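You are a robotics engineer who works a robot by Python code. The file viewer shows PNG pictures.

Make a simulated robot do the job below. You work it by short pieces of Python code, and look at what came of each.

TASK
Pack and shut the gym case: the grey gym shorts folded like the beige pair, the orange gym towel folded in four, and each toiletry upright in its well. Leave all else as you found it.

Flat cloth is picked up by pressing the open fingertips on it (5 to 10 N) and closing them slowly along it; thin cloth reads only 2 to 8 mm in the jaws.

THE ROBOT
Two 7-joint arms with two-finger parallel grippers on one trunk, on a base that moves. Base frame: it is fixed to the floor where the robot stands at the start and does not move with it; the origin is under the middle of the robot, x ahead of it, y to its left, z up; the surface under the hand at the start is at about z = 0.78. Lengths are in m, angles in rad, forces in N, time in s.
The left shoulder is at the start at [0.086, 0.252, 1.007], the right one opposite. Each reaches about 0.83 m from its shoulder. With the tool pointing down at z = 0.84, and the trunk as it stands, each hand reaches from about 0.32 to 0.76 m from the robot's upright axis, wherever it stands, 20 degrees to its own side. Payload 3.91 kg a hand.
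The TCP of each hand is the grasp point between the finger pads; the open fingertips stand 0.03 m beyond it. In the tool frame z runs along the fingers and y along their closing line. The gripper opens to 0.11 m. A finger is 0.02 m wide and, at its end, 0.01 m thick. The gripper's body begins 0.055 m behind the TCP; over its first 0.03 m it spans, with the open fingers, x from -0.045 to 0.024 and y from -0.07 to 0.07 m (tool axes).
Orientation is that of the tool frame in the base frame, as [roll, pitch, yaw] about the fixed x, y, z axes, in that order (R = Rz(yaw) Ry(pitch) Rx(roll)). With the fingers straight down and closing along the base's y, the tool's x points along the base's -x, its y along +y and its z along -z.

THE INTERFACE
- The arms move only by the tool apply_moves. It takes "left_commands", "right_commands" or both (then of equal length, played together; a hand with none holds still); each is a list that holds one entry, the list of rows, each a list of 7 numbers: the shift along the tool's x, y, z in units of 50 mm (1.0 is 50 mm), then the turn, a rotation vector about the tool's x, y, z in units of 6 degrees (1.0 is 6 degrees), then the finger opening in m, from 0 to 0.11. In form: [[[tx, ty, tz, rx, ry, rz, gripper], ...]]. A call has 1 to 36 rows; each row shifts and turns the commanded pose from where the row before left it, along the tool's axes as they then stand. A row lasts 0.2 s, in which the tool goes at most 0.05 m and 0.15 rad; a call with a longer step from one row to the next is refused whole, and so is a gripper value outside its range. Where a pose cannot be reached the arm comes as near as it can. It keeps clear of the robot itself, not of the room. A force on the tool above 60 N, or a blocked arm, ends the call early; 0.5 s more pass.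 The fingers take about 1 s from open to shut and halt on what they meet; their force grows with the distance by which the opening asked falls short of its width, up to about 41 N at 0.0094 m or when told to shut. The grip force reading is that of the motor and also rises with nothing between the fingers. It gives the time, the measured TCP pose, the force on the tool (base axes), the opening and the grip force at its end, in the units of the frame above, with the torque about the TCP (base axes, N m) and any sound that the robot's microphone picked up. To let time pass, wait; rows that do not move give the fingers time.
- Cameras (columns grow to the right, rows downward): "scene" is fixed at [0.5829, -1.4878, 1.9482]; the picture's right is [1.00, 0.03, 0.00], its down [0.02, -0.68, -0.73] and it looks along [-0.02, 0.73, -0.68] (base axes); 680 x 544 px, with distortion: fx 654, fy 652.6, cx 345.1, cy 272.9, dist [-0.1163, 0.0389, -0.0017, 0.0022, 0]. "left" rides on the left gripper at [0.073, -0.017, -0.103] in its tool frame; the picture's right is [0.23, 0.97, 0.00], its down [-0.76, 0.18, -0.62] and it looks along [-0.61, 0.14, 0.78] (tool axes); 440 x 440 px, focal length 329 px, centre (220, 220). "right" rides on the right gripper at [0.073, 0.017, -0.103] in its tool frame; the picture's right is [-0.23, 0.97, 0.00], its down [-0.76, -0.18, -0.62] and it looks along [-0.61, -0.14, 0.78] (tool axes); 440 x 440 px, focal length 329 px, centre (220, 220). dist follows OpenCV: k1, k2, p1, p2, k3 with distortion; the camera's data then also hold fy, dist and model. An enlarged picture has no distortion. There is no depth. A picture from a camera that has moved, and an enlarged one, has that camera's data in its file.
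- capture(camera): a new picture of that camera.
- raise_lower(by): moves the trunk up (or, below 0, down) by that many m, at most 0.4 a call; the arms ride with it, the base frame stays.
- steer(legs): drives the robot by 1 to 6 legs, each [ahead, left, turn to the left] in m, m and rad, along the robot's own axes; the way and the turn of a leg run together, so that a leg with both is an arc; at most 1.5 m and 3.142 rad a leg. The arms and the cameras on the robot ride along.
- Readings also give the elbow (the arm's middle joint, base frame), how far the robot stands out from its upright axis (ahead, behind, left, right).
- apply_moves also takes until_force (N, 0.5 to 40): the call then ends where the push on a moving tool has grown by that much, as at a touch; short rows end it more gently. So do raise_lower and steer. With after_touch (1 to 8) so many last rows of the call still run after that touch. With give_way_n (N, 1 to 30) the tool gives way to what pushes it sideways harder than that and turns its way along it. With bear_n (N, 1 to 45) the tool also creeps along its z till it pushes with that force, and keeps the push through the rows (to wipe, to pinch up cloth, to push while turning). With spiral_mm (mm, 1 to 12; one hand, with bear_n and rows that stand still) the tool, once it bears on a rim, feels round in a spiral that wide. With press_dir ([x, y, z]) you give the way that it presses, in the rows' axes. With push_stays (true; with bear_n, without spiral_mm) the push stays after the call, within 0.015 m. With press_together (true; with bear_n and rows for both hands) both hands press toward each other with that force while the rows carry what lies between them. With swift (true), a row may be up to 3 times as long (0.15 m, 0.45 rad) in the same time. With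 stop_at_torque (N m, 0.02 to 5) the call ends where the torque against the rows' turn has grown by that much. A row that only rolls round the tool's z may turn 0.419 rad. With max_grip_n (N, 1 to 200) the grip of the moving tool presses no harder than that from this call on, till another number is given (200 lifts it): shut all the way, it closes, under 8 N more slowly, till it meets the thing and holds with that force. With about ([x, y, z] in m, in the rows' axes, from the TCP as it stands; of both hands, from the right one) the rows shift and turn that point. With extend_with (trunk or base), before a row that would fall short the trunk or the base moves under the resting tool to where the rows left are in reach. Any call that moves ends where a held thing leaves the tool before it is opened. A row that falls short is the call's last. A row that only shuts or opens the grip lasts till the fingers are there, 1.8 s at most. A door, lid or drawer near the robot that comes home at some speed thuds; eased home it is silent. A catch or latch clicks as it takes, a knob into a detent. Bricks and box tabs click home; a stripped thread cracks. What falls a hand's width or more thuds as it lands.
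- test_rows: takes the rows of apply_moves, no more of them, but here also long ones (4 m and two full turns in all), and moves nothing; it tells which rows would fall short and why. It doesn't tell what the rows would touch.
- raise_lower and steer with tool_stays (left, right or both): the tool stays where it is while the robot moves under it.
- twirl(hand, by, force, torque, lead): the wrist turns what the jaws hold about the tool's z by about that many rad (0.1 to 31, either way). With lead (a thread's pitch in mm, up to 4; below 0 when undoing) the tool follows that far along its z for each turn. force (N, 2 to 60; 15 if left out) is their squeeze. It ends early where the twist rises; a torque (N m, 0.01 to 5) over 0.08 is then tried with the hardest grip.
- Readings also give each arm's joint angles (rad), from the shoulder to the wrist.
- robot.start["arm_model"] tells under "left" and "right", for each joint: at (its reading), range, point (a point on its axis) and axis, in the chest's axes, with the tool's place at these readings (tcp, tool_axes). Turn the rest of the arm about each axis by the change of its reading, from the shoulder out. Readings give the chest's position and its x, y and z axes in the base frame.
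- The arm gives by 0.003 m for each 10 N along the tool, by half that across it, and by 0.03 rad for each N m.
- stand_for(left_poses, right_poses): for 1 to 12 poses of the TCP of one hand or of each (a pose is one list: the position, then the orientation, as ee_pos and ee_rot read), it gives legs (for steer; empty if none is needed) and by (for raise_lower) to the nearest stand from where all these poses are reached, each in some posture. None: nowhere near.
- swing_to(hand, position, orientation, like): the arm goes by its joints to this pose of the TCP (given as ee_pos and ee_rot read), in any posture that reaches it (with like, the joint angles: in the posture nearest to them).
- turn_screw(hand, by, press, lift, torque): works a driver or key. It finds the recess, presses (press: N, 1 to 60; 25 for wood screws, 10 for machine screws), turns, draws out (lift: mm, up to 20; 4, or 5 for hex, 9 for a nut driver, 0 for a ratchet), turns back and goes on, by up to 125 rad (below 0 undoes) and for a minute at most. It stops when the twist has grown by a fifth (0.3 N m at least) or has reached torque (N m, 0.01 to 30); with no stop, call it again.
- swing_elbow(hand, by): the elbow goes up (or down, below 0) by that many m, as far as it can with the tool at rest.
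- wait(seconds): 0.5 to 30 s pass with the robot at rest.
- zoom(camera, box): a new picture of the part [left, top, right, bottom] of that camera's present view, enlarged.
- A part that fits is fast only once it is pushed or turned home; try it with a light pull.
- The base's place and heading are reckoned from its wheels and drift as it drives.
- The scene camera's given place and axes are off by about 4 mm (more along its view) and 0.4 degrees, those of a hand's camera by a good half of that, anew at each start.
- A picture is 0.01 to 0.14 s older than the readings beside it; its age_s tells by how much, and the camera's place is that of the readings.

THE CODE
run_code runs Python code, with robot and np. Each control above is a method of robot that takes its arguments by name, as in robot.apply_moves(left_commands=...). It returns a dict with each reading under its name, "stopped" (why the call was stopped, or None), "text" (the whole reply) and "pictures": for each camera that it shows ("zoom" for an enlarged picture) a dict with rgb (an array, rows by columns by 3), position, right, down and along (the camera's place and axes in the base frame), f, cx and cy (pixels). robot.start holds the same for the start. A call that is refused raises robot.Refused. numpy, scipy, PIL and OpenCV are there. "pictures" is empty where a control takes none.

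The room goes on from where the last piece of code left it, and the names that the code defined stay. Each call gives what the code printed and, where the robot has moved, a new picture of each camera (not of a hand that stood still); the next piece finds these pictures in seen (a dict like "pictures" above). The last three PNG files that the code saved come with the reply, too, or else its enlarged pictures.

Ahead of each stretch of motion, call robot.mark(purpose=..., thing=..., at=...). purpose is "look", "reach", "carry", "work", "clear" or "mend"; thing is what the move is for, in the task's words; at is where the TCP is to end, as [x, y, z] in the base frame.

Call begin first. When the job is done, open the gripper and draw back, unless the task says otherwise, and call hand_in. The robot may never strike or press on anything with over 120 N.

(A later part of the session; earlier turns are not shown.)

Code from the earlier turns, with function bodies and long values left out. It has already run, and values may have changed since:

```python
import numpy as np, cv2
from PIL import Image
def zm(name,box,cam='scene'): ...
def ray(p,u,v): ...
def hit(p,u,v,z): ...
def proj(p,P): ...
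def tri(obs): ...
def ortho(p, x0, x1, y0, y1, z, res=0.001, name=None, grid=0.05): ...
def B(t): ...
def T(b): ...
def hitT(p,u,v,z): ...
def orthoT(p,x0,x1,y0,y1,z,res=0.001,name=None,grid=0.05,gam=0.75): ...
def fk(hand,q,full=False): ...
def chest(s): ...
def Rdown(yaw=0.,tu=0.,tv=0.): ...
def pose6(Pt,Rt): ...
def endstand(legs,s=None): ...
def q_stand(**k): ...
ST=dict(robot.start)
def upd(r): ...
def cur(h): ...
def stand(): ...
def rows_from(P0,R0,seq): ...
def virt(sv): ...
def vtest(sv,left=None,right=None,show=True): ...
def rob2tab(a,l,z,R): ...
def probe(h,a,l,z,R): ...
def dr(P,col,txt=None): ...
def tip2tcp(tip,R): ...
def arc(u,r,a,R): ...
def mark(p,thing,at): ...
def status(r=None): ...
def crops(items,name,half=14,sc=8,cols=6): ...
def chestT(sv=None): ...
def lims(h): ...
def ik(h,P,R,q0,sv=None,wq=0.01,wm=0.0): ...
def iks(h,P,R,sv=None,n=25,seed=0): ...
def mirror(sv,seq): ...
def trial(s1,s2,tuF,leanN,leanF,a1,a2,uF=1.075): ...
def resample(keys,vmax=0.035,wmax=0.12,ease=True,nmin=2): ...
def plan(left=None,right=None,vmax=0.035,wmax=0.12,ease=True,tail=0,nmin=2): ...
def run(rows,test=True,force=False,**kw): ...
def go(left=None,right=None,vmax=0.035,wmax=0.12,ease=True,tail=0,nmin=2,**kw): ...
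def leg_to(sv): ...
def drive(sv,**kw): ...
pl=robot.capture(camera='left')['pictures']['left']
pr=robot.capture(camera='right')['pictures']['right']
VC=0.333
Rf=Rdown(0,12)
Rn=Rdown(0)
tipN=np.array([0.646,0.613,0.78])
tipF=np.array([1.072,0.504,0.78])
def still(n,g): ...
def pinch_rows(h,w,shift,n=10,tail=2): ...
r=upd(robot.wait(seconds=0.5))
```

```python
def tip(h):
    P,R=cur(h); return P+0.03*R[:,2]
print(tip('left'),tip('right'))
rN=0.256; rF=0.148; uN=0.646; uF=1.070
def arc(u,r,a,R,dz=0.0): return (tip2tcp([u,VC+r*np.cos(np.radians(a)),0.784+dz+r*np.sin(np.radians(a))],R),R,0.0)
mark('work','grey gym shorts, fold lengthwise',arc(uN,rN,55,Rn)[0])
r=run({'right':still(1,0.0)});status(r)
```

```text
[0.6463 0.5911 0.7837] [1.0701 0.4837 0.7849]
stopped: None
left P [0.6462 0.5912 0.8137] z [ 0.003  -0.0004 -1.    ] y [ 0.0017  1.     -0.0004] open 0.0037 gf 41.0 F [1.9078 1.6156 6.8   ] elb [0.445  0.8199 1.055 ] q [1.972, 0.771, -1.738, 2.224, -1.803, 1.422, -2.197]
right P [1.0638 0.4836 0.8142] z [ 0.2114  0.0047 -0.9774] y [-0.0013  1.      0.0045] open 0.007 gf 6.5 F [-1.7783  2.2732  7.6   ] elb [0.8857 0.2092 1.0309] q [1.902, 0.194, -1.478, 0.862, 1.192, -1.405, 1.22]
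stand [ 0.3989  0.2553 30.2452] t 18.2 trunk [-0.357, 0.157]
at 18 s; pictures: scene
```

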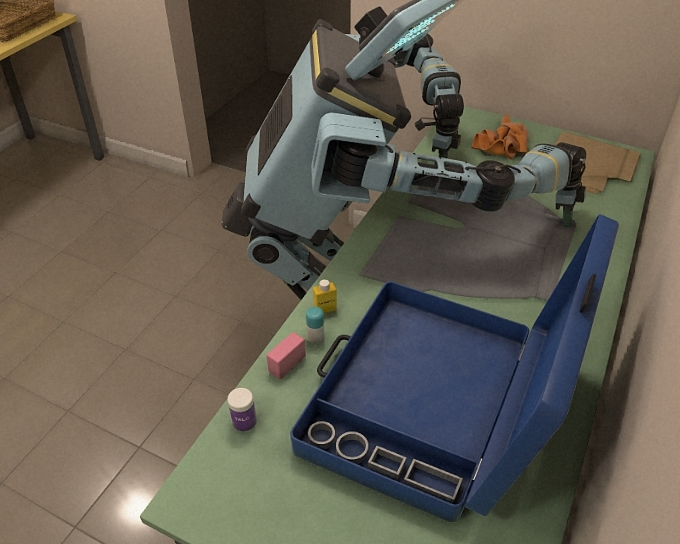

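```python
r=go(left=[arc(uN,rN,a,Rdown(0,0,25*a/180)) for a in (5,10)],right=[arc(uF,rF,a,Rdown(0,12,30*a/90)) for a in (7,14)],vmax=0.015);status(r)
```

```text
stopped: None
left P [0.6457 0.5842 0.855 ] z [-0.0021  0.0276 -0.9996] y [-0.0032  0.9996  0.0276] open 0.0037 gf 41.1 F [ 1.8177 -0.3948 -0.9   ] elb [0.4536 0.8181 1.075 ] q [2.046, 0.752, -1.681, 2.267, -1.709, 1.508, -2.145]
right P [1.0652 0.4726 0.8461] z [ 0.203   0.0698 -0.9767] y [-0.001   0.9975  0.071 ] open 0.0067 gf 5.6 F [-2.2745  0.1914 -0.3   ] elb [0.8992 0.1783 1.0401] q [1.925, 0.295, -1.428, 1.014, 1.21, -1.428, 1.26]
stand [ 0.3989  0.2553 30.2452] t 19.6 trunk [-0.357, 0.157]
at 20 s; pictures: scene, right, left
```

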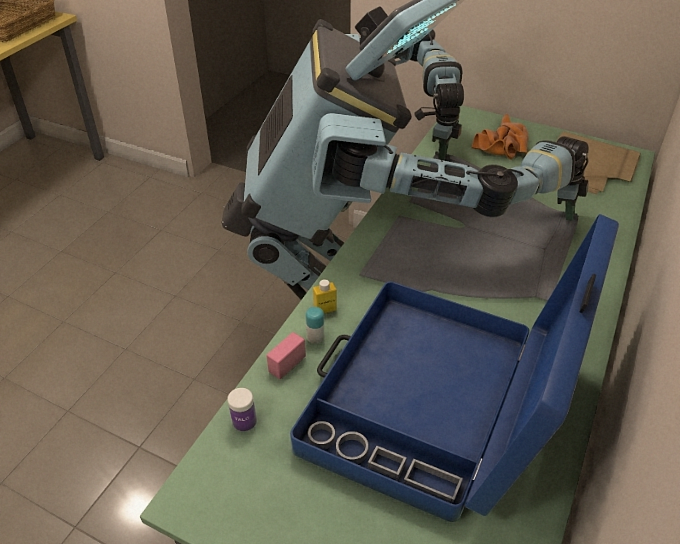

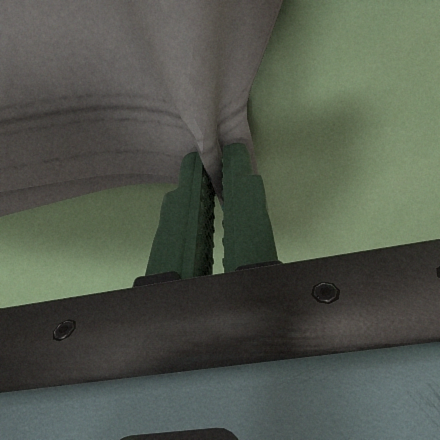

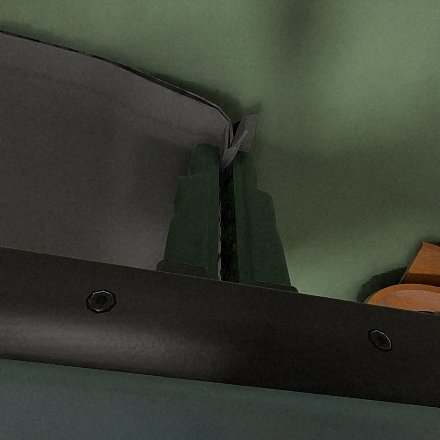

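```python
aN=[20,32,44,55.5];aF=[30,50,70,90];sh=[0.25,0.5,0.75,1.0]
r=go(left=[arc(uN+0.016*s,rN,a,Rdown(0,0,25*a/180)) for a,s in zip(aN,sh)],right=[arc(uF-0.008*s,rF-0.003,a,Rdown(0,12,30*a/90)) for a,s in zip(aF,sh)],vmax=0.025);status(r)
zm('a',[330,60,630,320]);
```

```text
stopped: None
left P [0.6617 0.4739 1.0255] z [-0.0018  0.1302 -0.9915] y [0.002  0.9915 0.1302] open 0.0037 gf 40.8 F [ 0.7715  0.234  -0.7   ] elb [0.5541 0.7371 1.1909] q [2.396, 0.346, -1.435, 2.152, -1.241, 1.738, -1.843]
right P [1.0548 0.3173 0.9539] z [ 0.2141  0.4947 -0.8423] y [0.0013 0.8621 0.5067] open 0.0067 gf 4.7 F [-1.8478 -0.2754  0.4   ] elb [ 0.8919 -0.0539  1.0549] q [1.857, 1.002, -1.182, 1.761, 1.422, -1.206, 1.319]
stand [ 0.3989  0.2553 30.2452] t 22.3 trunk [-0.357, 0.157]
a {'position': array([ 0.5829, -1.4878,  1.9482]), 'right': array([0.9995, 0.031 , 0.    ]), 'down': array([ 0.0211, -0.6821, -0.731 ]), 'along': array([-0.0227,  0.7306, -0.6824]), 'f': 1331.1, 'cx': 57.2, 'cy': 446.7, 'age_s': 0.047, 'rgb': (545, 680, 3)}
at 23 s; pictures: scene, right, left, a.png
```

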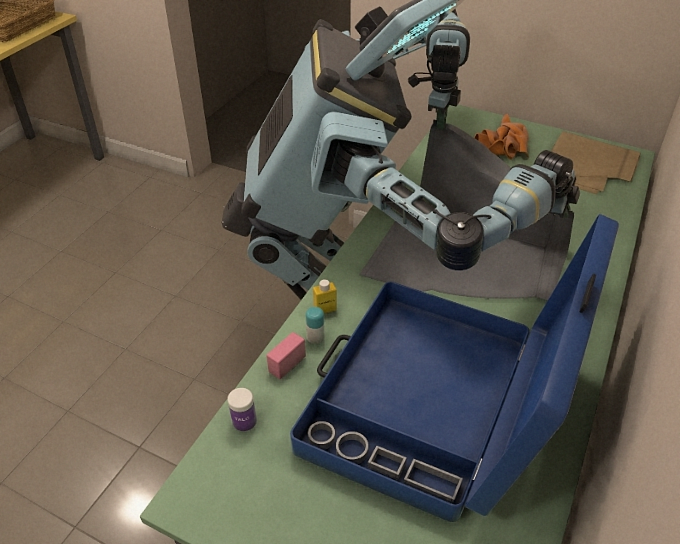

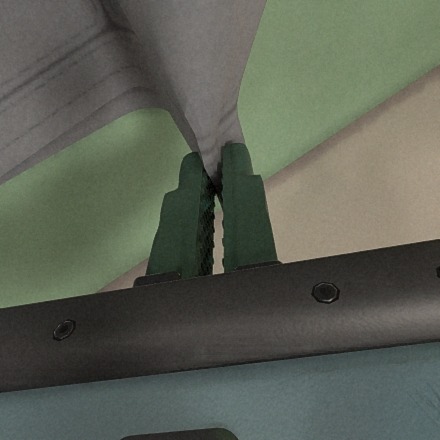

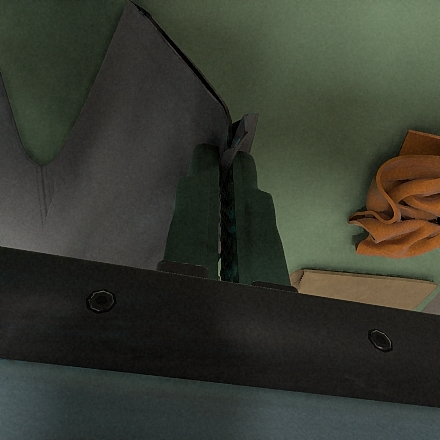

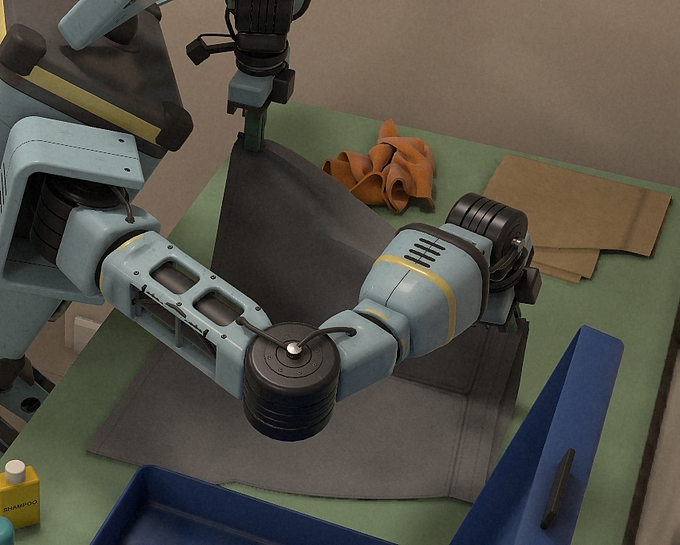

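```python
S4=dict(seen)
s=stand()
mark('work','grey gym shorts, fold lengthwise',cur('left')[0]+[0,-0.29,0])
r=drive((s[0]-0.003,s[1]-0.29,s[2]),tool_stays='right');status(r)
zm('a',[330,100,630,340]);
```

```text
steer None [ 0.3924 -0.0333 30.4744]
stopped: None
left P [0.6589 0.1833 1.0252] z [-0.0023  0.1302 -0.9915] y [-0.002   0.9915  0.1302] open 0.0037 gf 41.0 F [ 1.1976  0.7521 -0.7   ] elb [0.55   0.4463 1.191 ] q [2.393, 0.347, -1.438, 2.154, -1.246, 1.735, -1.845]
right P [1.0545 0.3178 0.9532] z [ 0.2138  0.4954 -0.842 ] y [-0.0032  0.8622  0.5065] open 0.0067 gf 4.8 F [-1.7151 -1.3109  0.4   ] elb [ 0.8717 -0.0476  1.0749] q [2.014, 0.084, -1.253, 0.768, 1.276, -1.154, 1.239]
stand [ 0.3924 -0.0333 30.4744] t 29.6 trunk [-0.358, 0.156]
a {'position': array([ 0.5829, -1.4878,  1.9482]), 'right': array([0.9995, 0.031 , 0.    ]), 'down': array([ 0.0211, -0.6821, -0.731 ]), 'along': array([-0.0227,  0.7306, -0.6824]), 'f': 1446.6, 'cx': 33.8, 'cy': 392.7, 'age_s': 0.023, 'rgb': (545, 680, 3)}
at 30 s; pictures: scene, left, a.png
```

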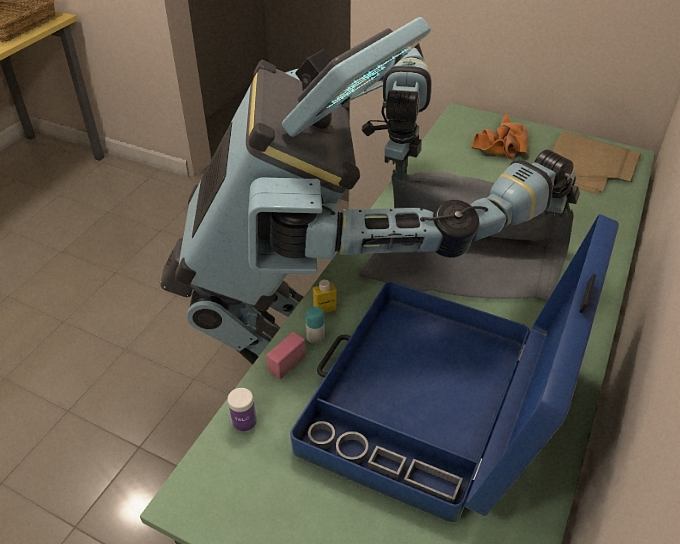

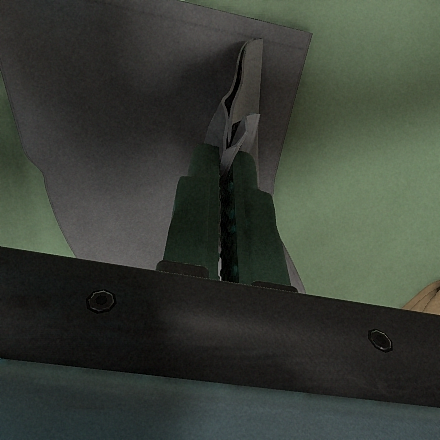

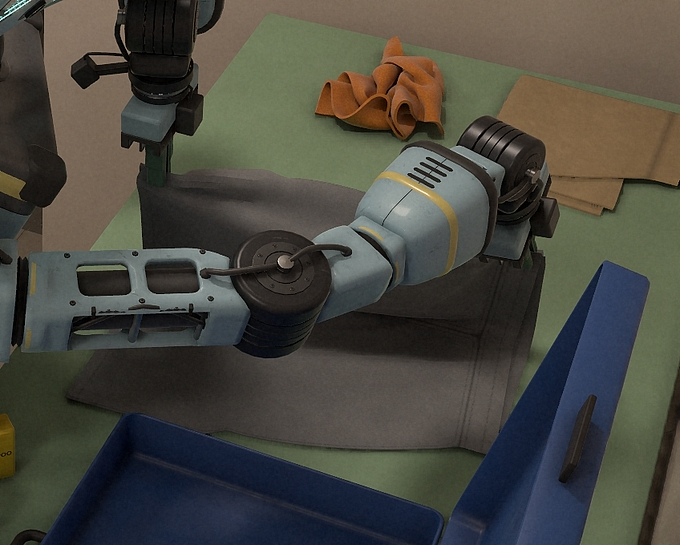

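```python
pl=seen['left'];pr=robot.capture(camera='right')['pictures']['right']
Image.fromarray(cv2.resize(np.clip(255*(pr['rgb']/255.)**0.7,0,255).astype(np.uint8),None,fx=1.5,fy=1.5)).save('b.png')
p=zm('a',[170,0,340,170],'left')
Image.fromarray(cv2.resize(np.clip(255*(p['rgb']/255.)**0.6,0,255).astype(np.uint8),None,fx=2,fy=2,interpolation=cv2.INTER_CUBIC)).save('a.png')
orthoT(pl,0.55,1.0,-0.05,0.45,0.783,res=0.0008,name='o')
print('lower inner corner',hitT(pl,312,33,0.783))
for z in [0.785,0.80,0.82,0.84]:
    X=hitT(pl,255,39,z);print(X,np.linalg.norm(X-tip('left')))
```

```text
a {'position': array([ 0.5979, -0.0986,  1.125 ]), 'right': array([0.1852, 0.9745, 0.1271]), 'down': array([ 0.7348, -0.2232,  0.6404]), 'along': array([ 0.6525, -0.0252, -0.7574]), 'f': 852.3, 'cx': 129.4, 'cy': 569.4, 'age_s': 0.027, 'rgb': (440, 440, 3)}
lower inner corner [0.621  0.2975 0.783 ]
[0.637 0.244 0.785] 0.219079079144191
[0.6347 0.2399 0.8   ] 0.20388875301497442
[0.6318 0.2346 0.82  ] 0.1837646606821332
[0.6288 0.2293 0.84  ] 0.16383881303137512
at 30 s; pictures: b.png, a.png, o.png
```

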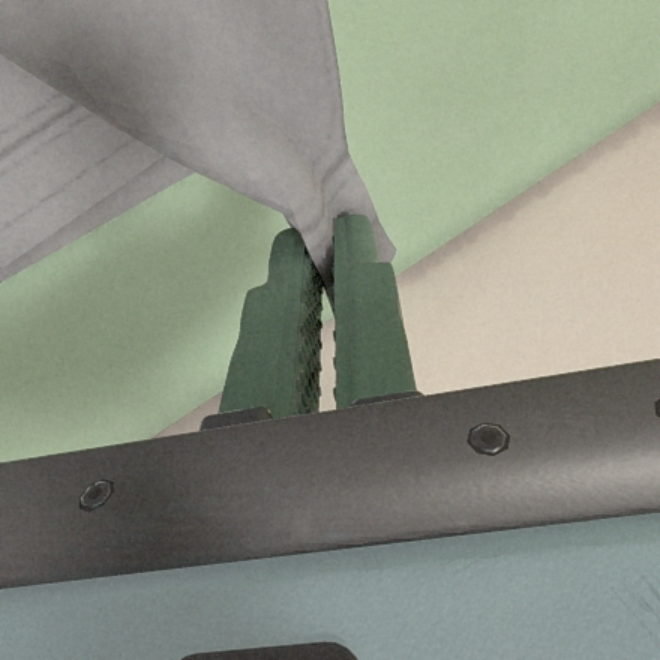

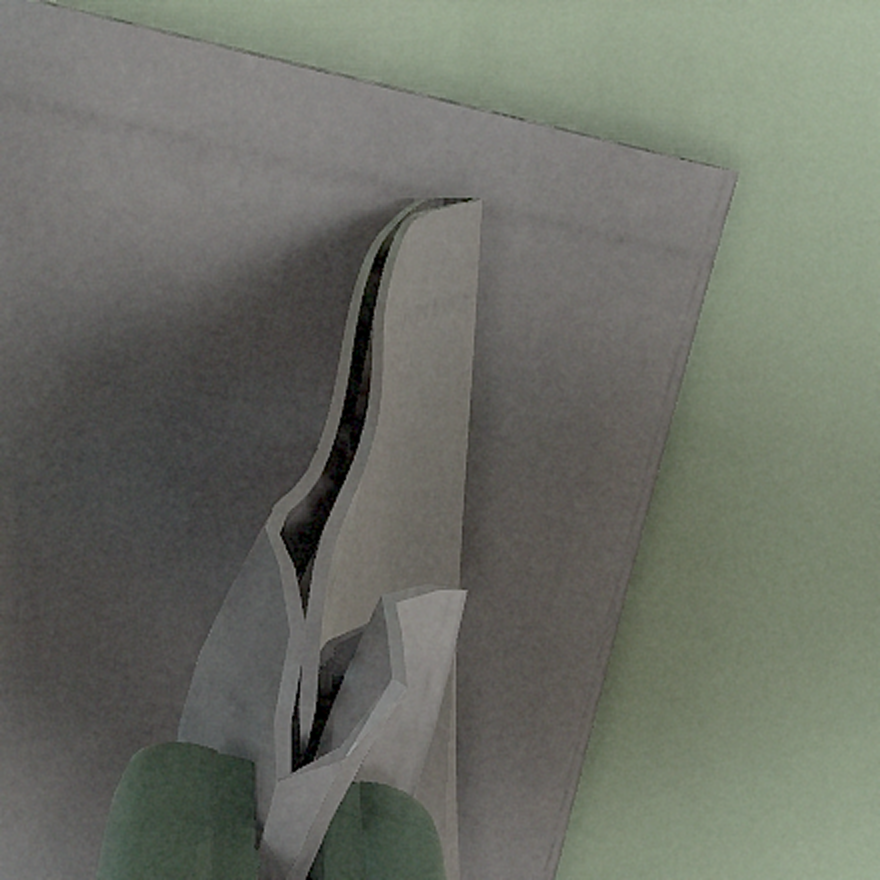

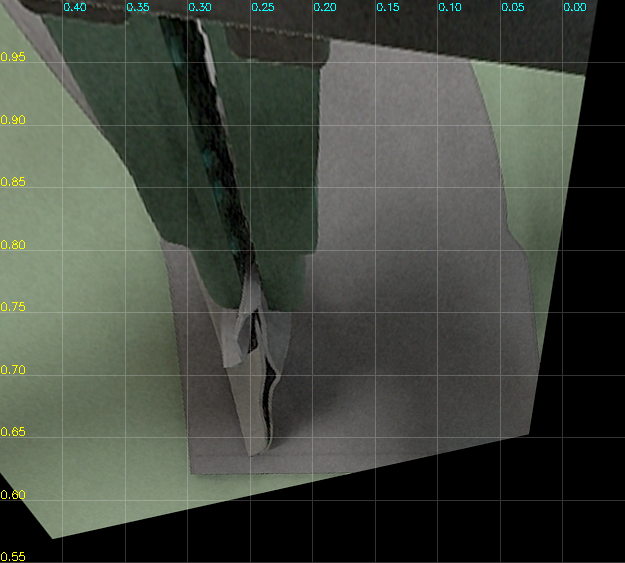

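```python
Rl=cur('left')[1]
def tp(u,v,z,R,g=0.0): return (tip2tcp([u,v,z],R),R,g)
print(tip('left'),tip('right'))
mark('work','grey gym shorts, fold lengthwise',[0.648,0.25,1.02])
r=go(left=[tp(0.655,0.205,1.012,Rl),tp(0.650,0.255,1.014,Rl),tp(0.648,0.258,0.990,Rl)],vmax=0.018);status(r)
pl=seen['left'] if False else r['pictures']['left']
orthoT(pl,0.55,1.0,-0.05,0.45,0.783,res=0.0008,name='o');
```

```text
[0.6589 0.1872 0.9955] [1.0609 0.3326 0.9279]
stopped: None
left P [0.6482 0.2536 1.0197] z [-0.0023  0.1322 -0.9912] y [-0.002   0.9912  0.1322] open 0.0037 gf 40.5 F [ 0.4974  0.112  -0.5   ] elb [0.4907 0.4932 1.186 ] q [2.402, 0.574, -1.491, 2.217, -1.274, 1.73, -2.021]
right P [1.0546 0.3177 0.9529] z [ 0.2138  0.4954 -0.842 ] y [-0.0032  0.8622  0.5065] open 0.0067 gf 4.9 F [-1.0656 -0.8028  0.2   ] elb [ 0.8717 -0.0476  1.0749] q [2.011, 0.084, -1.255, 0.766, 1.276, -1.152, 1.239]
stand [ 0.3924 -0.0333 30.4744] t 31.8 trunk [-0.358, 0.156]
Traceback (most recent call last):
  File "code26", line 7, in <module>
    pl=seen['left'] if False else r['pictures']['left']
                                  ~~~~~~~~~~~~~^^^^^^^^
KeyError: 'left'
at 32 s; pictures: scene, left
```

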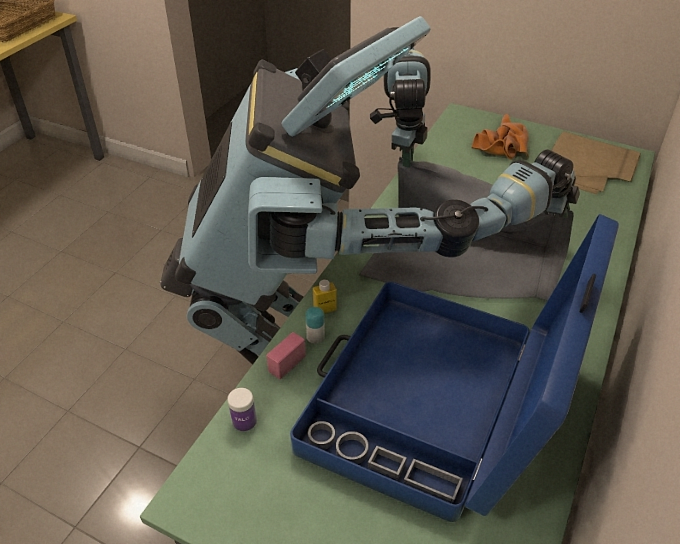

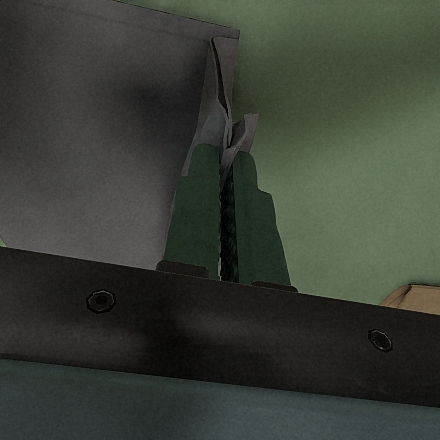

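```python
def cap(c): return robot.capture(camera=c)['pictures'][c]
def show(p,name,sc=2,gam=0.65):
    Image.fromarray(cv2.resize(np.clip(255*(p['rgb']/255.)**gam,0,255).astype(np.uint8),None,fx=sc,fy=sc,interpolation=cv2.INTER_CUBIC)).save(name+'.png')
def zq(cam,box): return robot.zoom(camera=cam,box=box)['pictures']['zoom']
pl=seen['left'];show(zq('left',[140,0,310,170]),'a')
orthoT(pl,0.55,1.0,-0.05,0.45,0.783,res=0.0008,name='o');
print(hitT(pl,239,29,0.783),hitT(pl,232,38,0.787))
```

```text
[0.6206 0.2969 0.783 ] [0.6284 0.2916 0.787 ]
at 32 s; pictures: a.png, o.png
```

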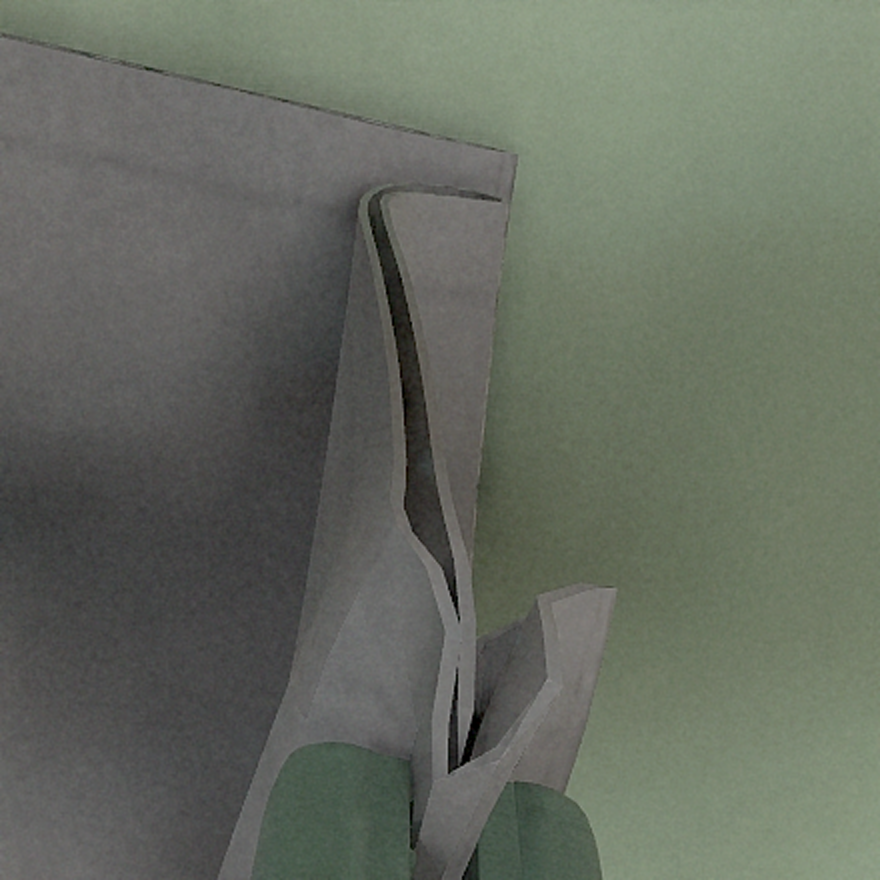

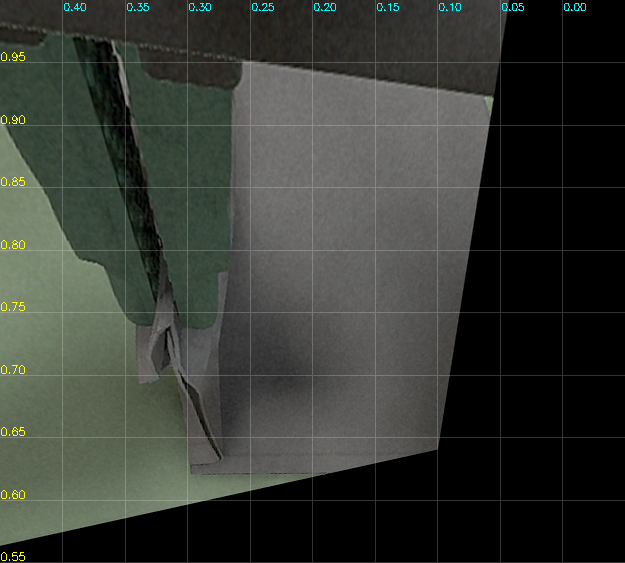

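```python
L=[tp(0.648,0.215,0.966,Rdown(0,0,14)),tp(0.647,0.157,0.922,Rdown(0,0,21)),tp(0.646,0.107,0.860,Rdown(0,0,28)),tp(0.646,0.080,0.802,Rdown(0,0,32))]
Rr=[tp(1.063,0.298,0.918,Rdown(0,12,32)),tp(1.066,0.252,0.895,Rdown(0,12,35)),tp(1.069,0.213,0.853,Rdown(0,12,38)),tp(1.071,0.194,0.806,Rdown(0,12,40))]
rows=plan(L,Rr,vmax=0.02)
t=robot.test_rows(left_commands=[rows['left']],right_commands=[rows['right']])['text'];print(t)
if 'short' not in t:
    mark('work','grey gym shorts, fold lengthwise',L[-1][0])
    r=run(rows,until_force=None) if False else run(rows);status(r)
    show(zq('scene',[340,170,610,330]),'a',1.5)
```

```text
every row is in reach
stopped: None
left P [0.6464 0.0647 0.8279] z [ 0.0056  0.5249 -0.8512] y [0.0033 0.8512 0.5249] open 0.0037 gf 40.9 F [1.187  1.5136 1.1   ] elb [0.6544 0.2682 1.045 ] q [1.963, -0.284, -1.831, 1.915, -1.702, 1.957, -1.44]
right P [1.0646 0.1751 0.8293] z [ 0.2048  0.6279 -0.7509] y [-0.0034  0.7676  0.641 ] open 0.0067 gf 4.9 F [-2.2432 -1.1082  0.7   ] elb [ 0.8982 -0.2251  0.978 ] q [1.649, 0.604, -1.21, 1.374, 1.211, -0.866, 1.3]
stand [ 0.3924 -0.0333 30.4744] t 36.6 trunk [-0.358, 0.156]
at 37 s; pictures: scene, right, left, a.png
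```

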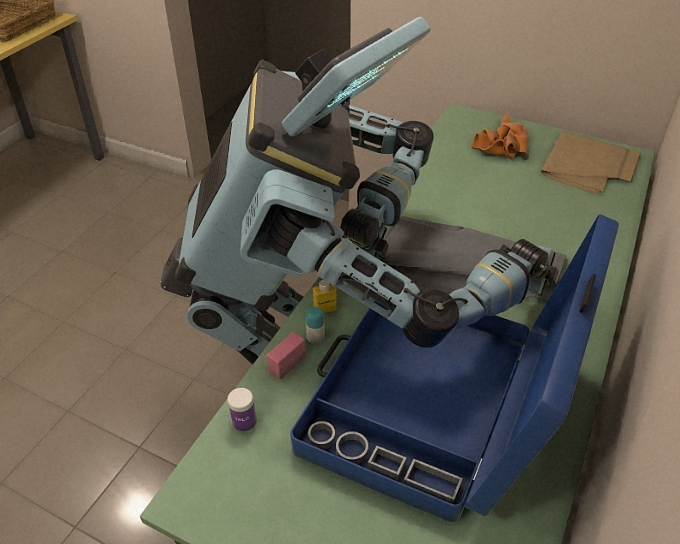

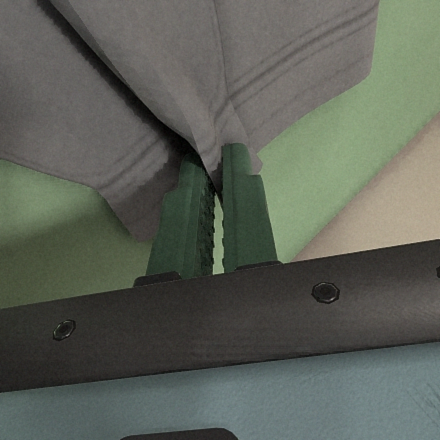

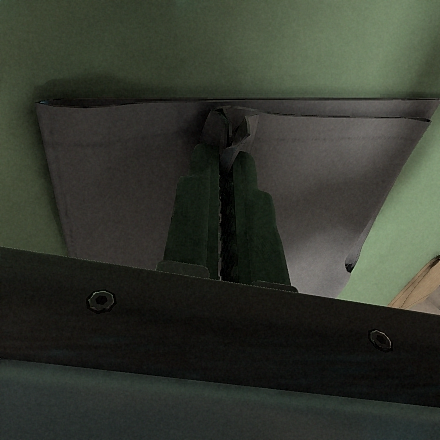

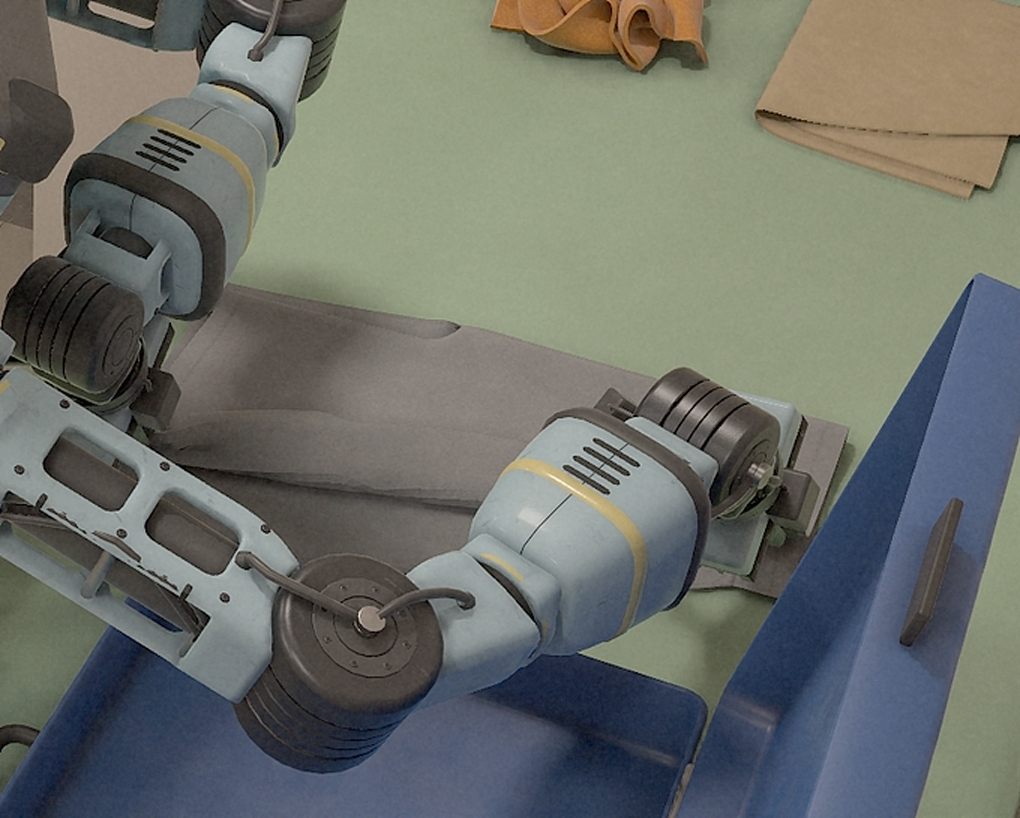

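```python
L=[tp(0.646,0.078,0.803,Rdown(0,0,24),0.016),tp(0.646,0.066,0.797,Rdown(0,0,8),0.03),tp(0.646,0.045,0.794,Rdown(0,0,0),0.03),tp(0.646,0.000,0.795,Rdown(0,0,-4),0.03)]
Rr=[tp(1.071,0.192,0.806,Rdown(0,12,28),0.018),tp(1.071,0.180,0.800,Rdown(0,12,10),0.03),tp(1.071,0.160,0.798,Rdown(0,12,0),0.03),tp(1.071,0.115,0.799,Rdown(0,12,0),0.03)]
rows=plan(L,Rr,vmax=0.012,wmax=0.09)
t=robot.test_rows(left_commands=[rows['left']],right_commands=[rows['right']])['text'];print(t,len(rows['left']),[round(x[6],3) for x in rows['left']])
if 'short' not in t:
    for h,g in(('left',0.016),('right',0.018)):
        for x in rows[h]: x[6]=max(x[6],g)
        rows[h]=still(1,g)+rows[h]
    mark('clear','grey gym shorts, smooth the margin out',L[-1][0])
    r=run(rows);status(r)
    show(zq('scene',[340,170,610,330]),'a',1.5)
```

```text
every row is in reach 13 [0.003, 0.009, 0.016, 0.02, 0.024, 0.028, 0.03, 0.03, 0.03, 0.03, 0.03, 0.03, 0.03]
stopped: None
left P [0.6464 0.0013 0.825 ] z [-0.0035 -0.0626 -0.998 ] y [-0.0075  0.998  -0.0626] open 0.0303 gf 0.1 F [ 0.4468 -0.02   -0.3   ] elb [0.6411 0.3206 1.0401] q [1.948, -0.119, -1.738, 2.044, -1.773, 1.445, -1.487]
right P [1.0649 0.1148 0.8281] z [ 0.2046  0.0052 -0.9788] y [0.0006 1.     0.0055] open 0.0307 gf 0.1 F [0.1827 0.0813 0.2   ] elb [ 0.9096 -0.1719  1.0289] q [1.873, 0.475, -1.428, 1.23, 1.175, -1.478, 1.292]
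stand [ 0.3924 -0.0333 30.4744] t 40.2 trunk [-0.358, 0.156]
at 40 s; pictures: scene, right, left, a.png
```

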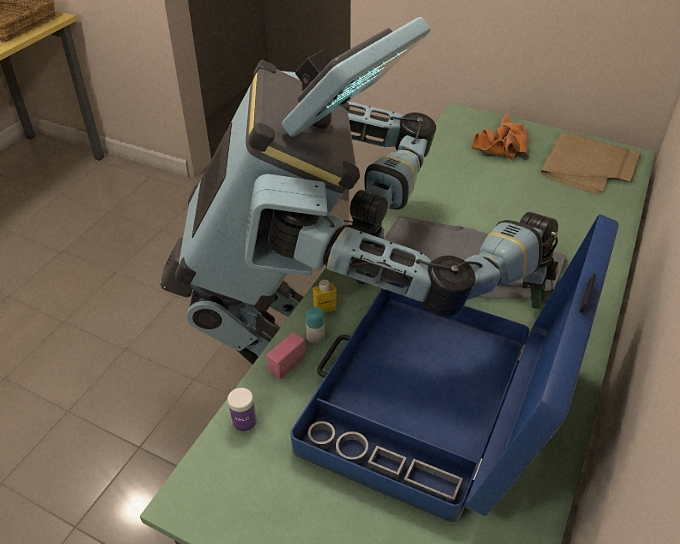

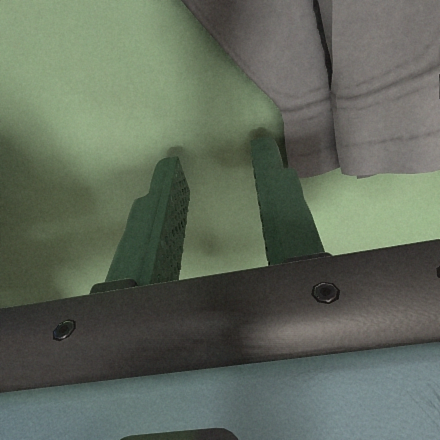

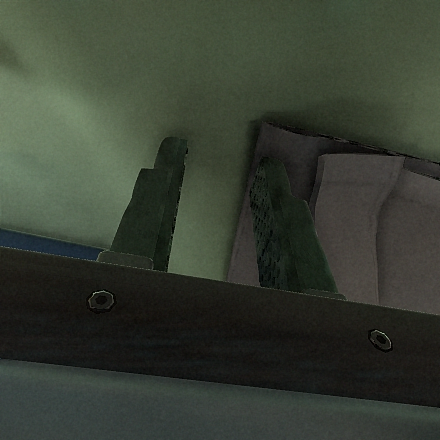

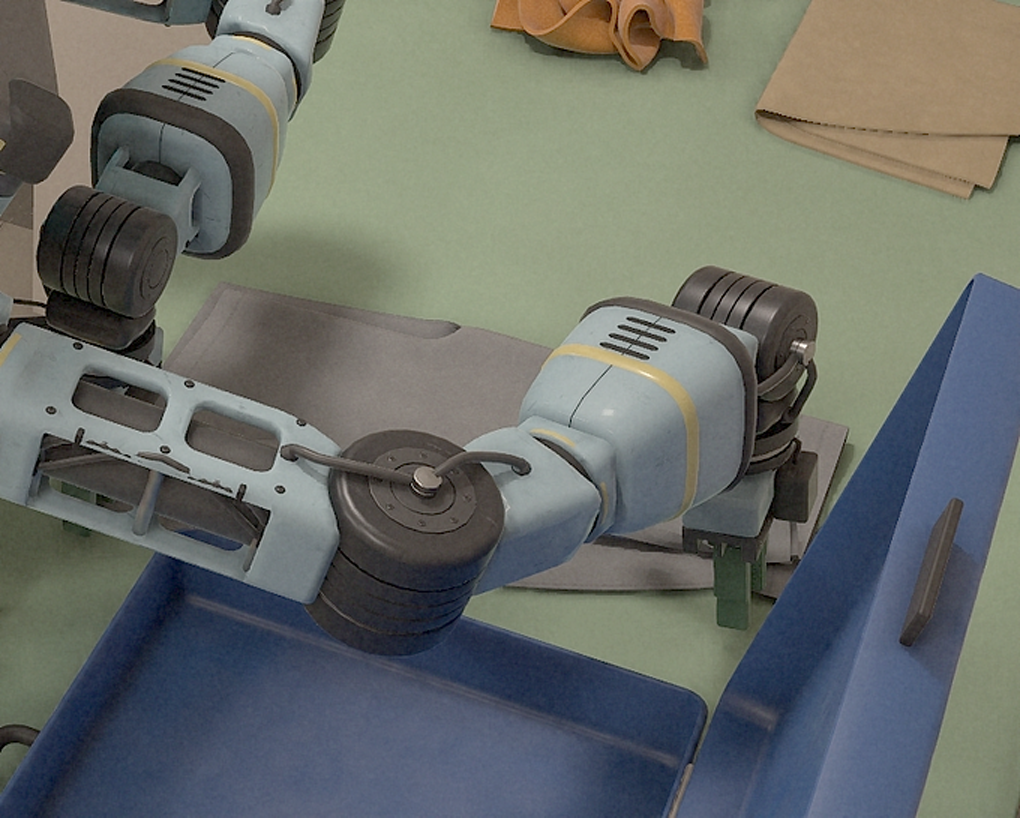

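```python
pl=seen['left'];pr=seen['right']
a=orthoT(pl,0.58,0.78,-0.02,0.22,0.789,res=0.0004,grid=0.02);b=orthoT(pr,0.95,1.15,0.08,0.32,0.789,res=0.0004,grid=0.02)
Image.fromarray(np.hstack([a[:500,:600],b[:500,:600]])).save('o.png')
show(zq('left',[220,90,440,310]),'a',2,0.55);show(zq('right',[220,0,440,220]),'b')
```

```text
at 40 s; pictures: o.png, a.png, b.png
```

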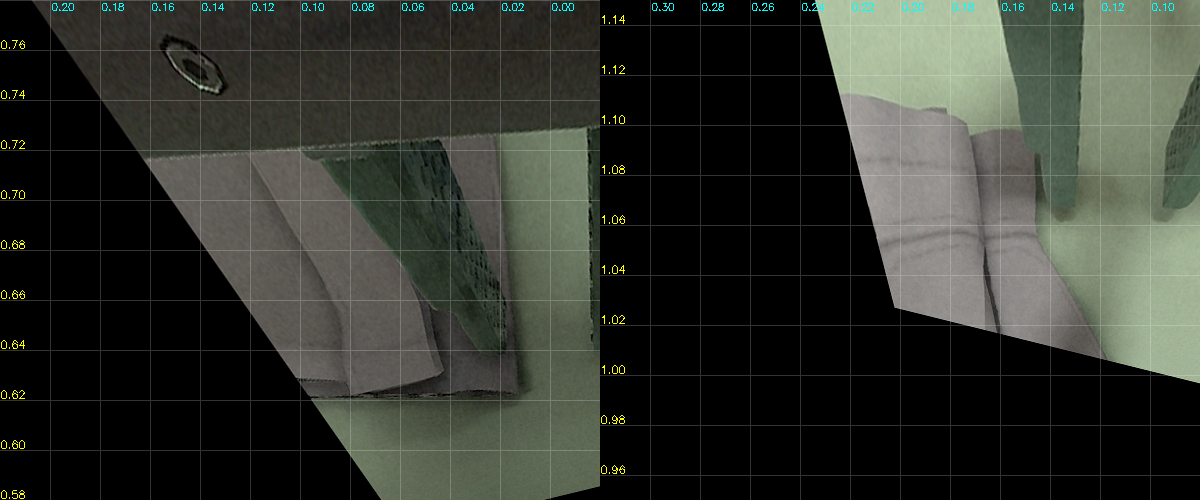

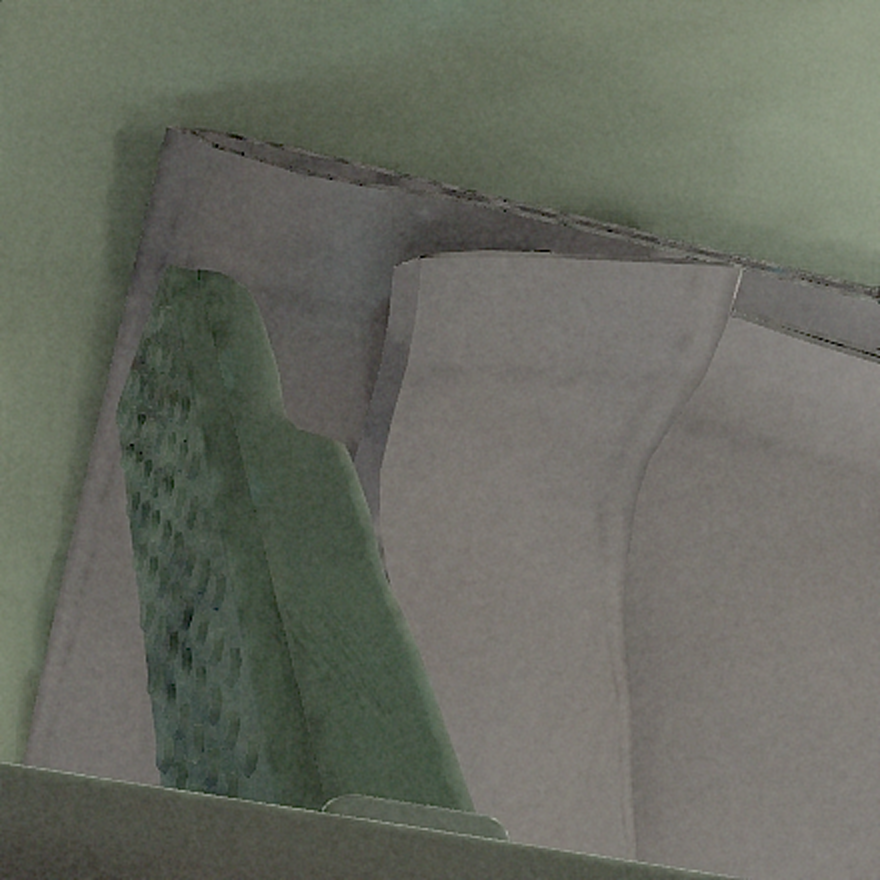

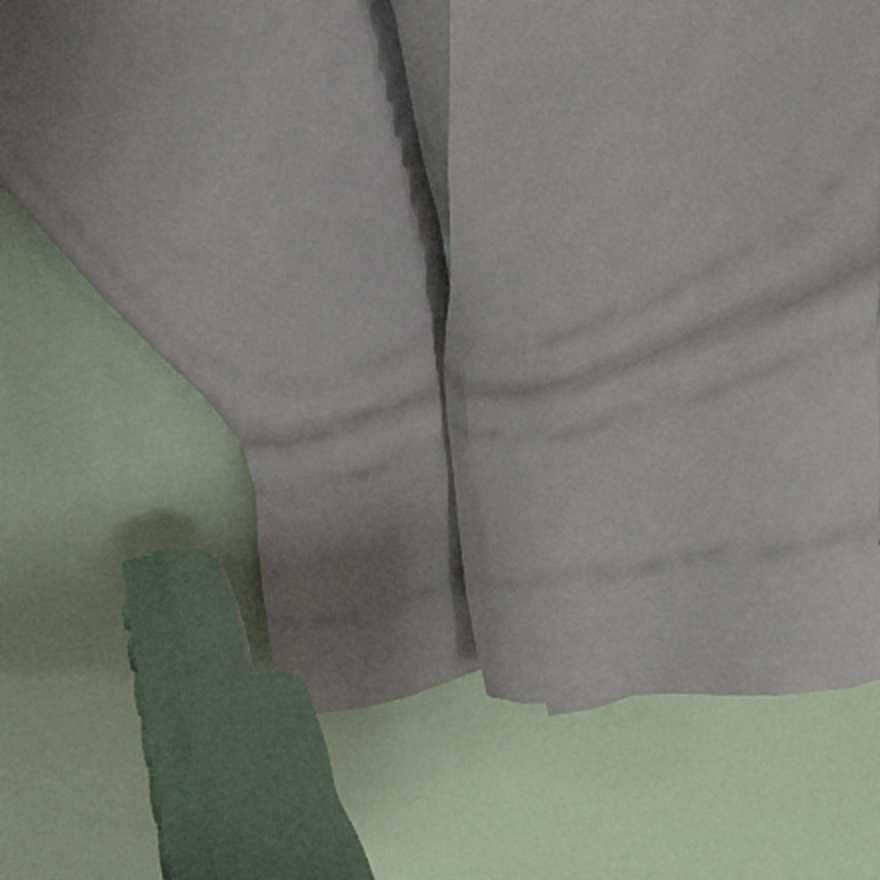

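```python
L=[tp(0.65,0.02,0.86,Rdown(10),0.05),tp(0.70,0.17,0.93,Rdown(90),0.09)]
Rr=[tp(1.05,0.125,0.865,Rdown(10,10),0.05),tp(0.94,0.20,0.93,Rdown(90),0.09)]
rows=plan(L,Rr,vmax=0.035,wmax=0.14)
t=robot.test_rows(left_commands=[rows['left']],right_commands=[rows['right']])['text'];print(t,len(rows['left']))
L2=L+[tp(0.70,0.17,0.79,Rdown(90),0.09),tp(0.70,0.0,0.79,Rdown(90),0.09)]
R2=Rr+[tp(0.93,0.20,0.79,Rdown(90),0.09),tp(0.93,0.03,0.79,Rdown(90),0.09)]
vtest(None,L2,R2);
```

```text
every row is in reach 14
None every row is in reach
at 40 s; pictures: scene
```

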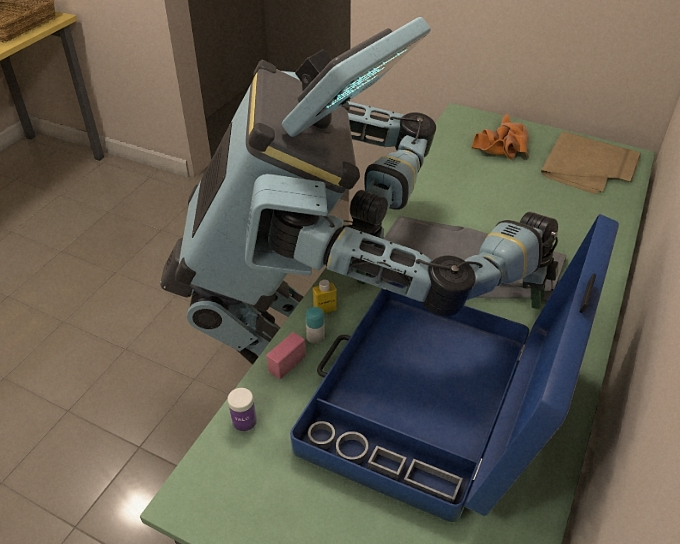

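```python
L=[tp(0.65,0.015,0.86,Rdown(15),0.05),tp(0.70,0.07,0.93,Rdown(90),0.09)]
Rr=[tp(1.05,0.115,0.865,Rdown(15,10),0.05),tp(0.94,0.10,0.93,Rdown(90),0.09)]
mark('mend','grey gym shorts, folded-back margin',L[-1][0])
r=go(L,Rr,wmax=0.14);status(r)
pl=cap('left');pr=cap('right')
a=orthoT(pl,0.58,1.14,-0.02,0.38,0.788,res=0.0007,grid=0.05);b=orthoT(pr,0.58,1.14,-0.02,0.38,0.788,res=0.0007,grid=0.05)
Image.fromarray(np.hstack([a,b])).save('o.png')
```

```text
stopped: None
left P [0.6996 0.0709 0.9593] z [ 0.0006 -0.009  -1.    ] y [-1.      0.0023 -0.0006] open 0.091 gf 0.0 F [ 0.3348  0.4774 -0.3   ] elb [0.6231 0.3705 1.1218] q [2.175, 0.037, -1.456, 1.979, -1.452, 1.641, -0.155]
right P [0.9389 0.1005 0.9597] z [ 0.0016 -0.007  -1.    ] y [-1.      0.0033 -0.0016] open 0.091 gf 0.1 F [0.3654 0.1627 0.1   ] elb [ 0.9181 -0.2009  1.0939] q [2.079, 0.572, -1.377, 1.644, 1.566, -1.761, 0.037]
stand [ 0.3924 -0.0333 30.4744] t 43.5 trunk [-0.358, 0.156]
at 43 s; pictures: scene, right, left, o.png
```

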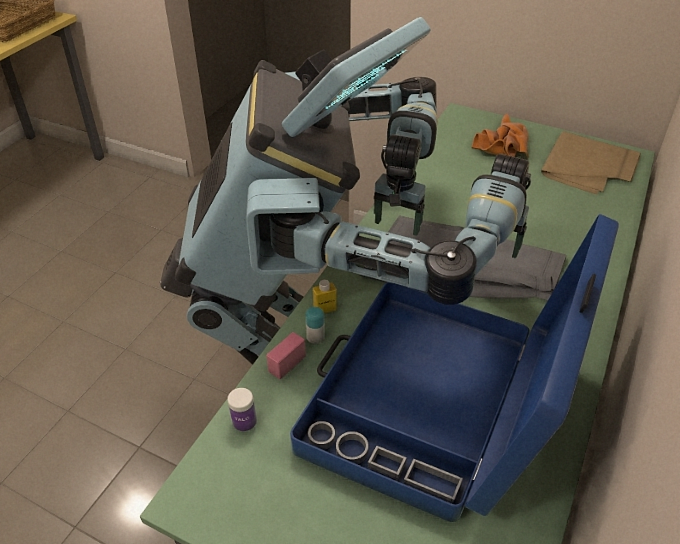

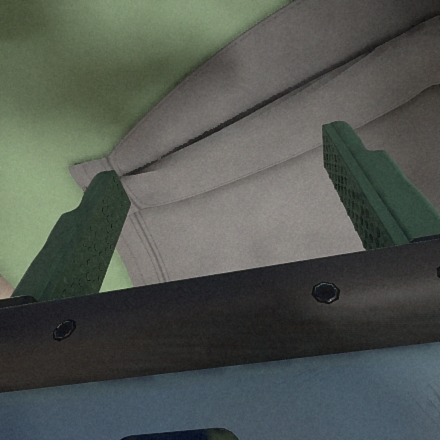

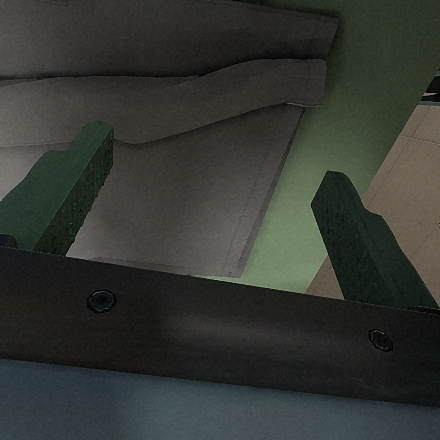

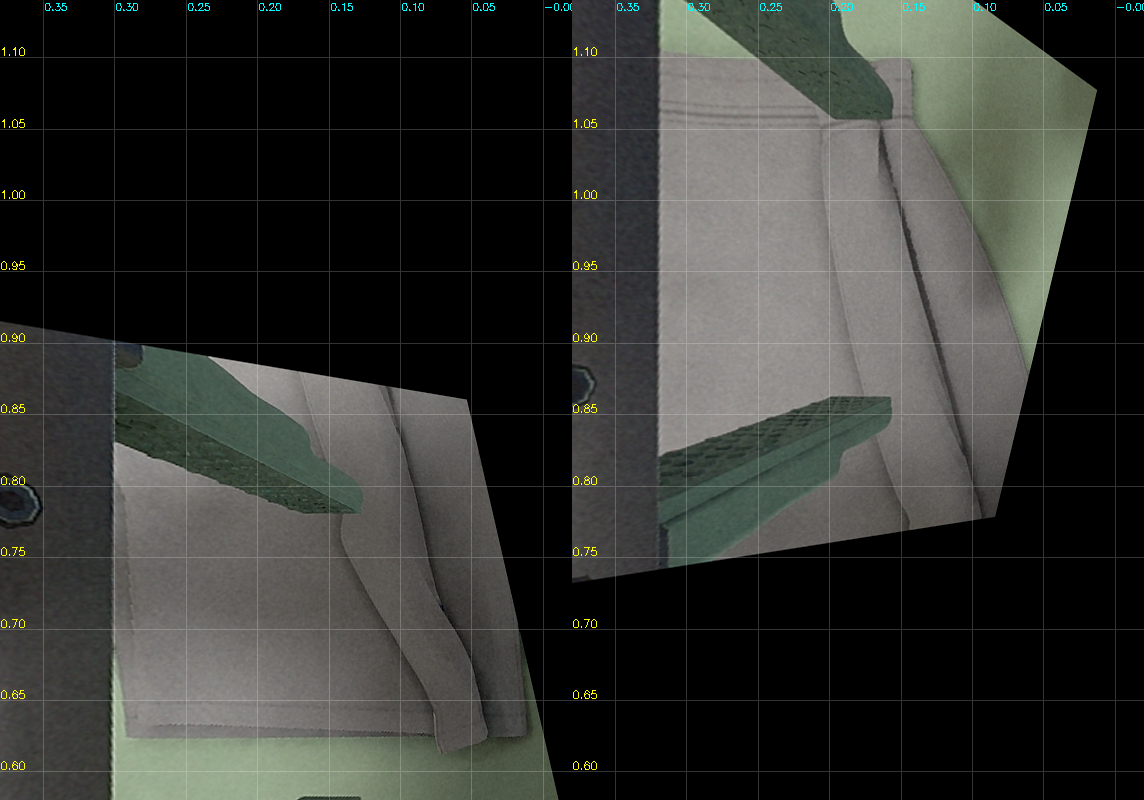

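```python
RL=Rdown(100);RR=Rdown(105)
mark('mend','grey gym shorts, folded-back margin',[0.71,0.16,0.82])
r=go([tp(0.708,0.145,0.85,RL,0.11),tp(0.71,0.16,0.796,RL,0.11)],[tp(0.965,0.21,0.85,RR,0.11),tp(0.97,0.228,0.796,RR,0.11)],vmax=0.03);status(r)
r=run({'left':still(6,0.11),'right':still(6,0.11)},bear_n=2.5);status(r)
print(tip('left'),tip('right'),ST['left_ft_torque'],ST['right_ft_torque'])
```

```text
stopped: None
left P [0.7109 0.1607 0.8265] z [ 0.0002  0.0082 -1.    ] y [-0.9851 -0.1718 -0.0016] open 0.1099 gf 0.1 F [0.3147 0.0307 0.1   ] elb [0.576 0.435 1.05 ] q [1.962, 0.278, -1.696, 2.005, -1.758, 1.487, -0.187]
right P [0.9707 0.2288 0.8261] z [ 0.003   0.0029 -1.    ] y [-0.9665 -0.2568 -0.0036] open 0.1099 gf 0.1 F [0.0914 0.0407 0.1   ] elb [ 0.8748 -0.0649  1.0359] q [1.902, 0.136, -1.468, 0.958, 1.37, -1.52, -0.478]
stand [ 0.3924 -0.0333 30.4744] t 45.7 trunk [-0.358, 0.156]
stopped: None
left P [0.7101 0.1605 0.8217] z [ 0.0002  0.0082 -1.    ] y [-0.9851 -0.1718 -0.0016] open 0.1099 gf 0.0 F [ 0.0507  0.132  -0.1   ] elb [0.575  0.4343 1.0469] q [1.955, 0.276, -1.703, 2.004, -1.768, 1.482, -0.187]
right P [0.9709 0.2287 0.8204] z [ 0.003   0.0029 -1.    ] y [-0.9667 -0.2558 -0.0036] open 0.1099 gf 0.1 F [ 0.0407 -0.0914  0.1   ] elb [ 0.8736 -0.0642  1.033 ] q [1.894, 0.134, -1.47, 0.953, 1.363, -1.513, -0.482]
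stand [ 0.3924 -0.0333 30.4744] t 47.3 trunk [-0.358, 0.156]
[0.7101 0.1607 0.7917] [0.971  0.2288 0.7904] [-0.01, 0.01, 0.0] [0.02, 0.01, -0.01]
at 47 s; pictures: scene, right, left
```

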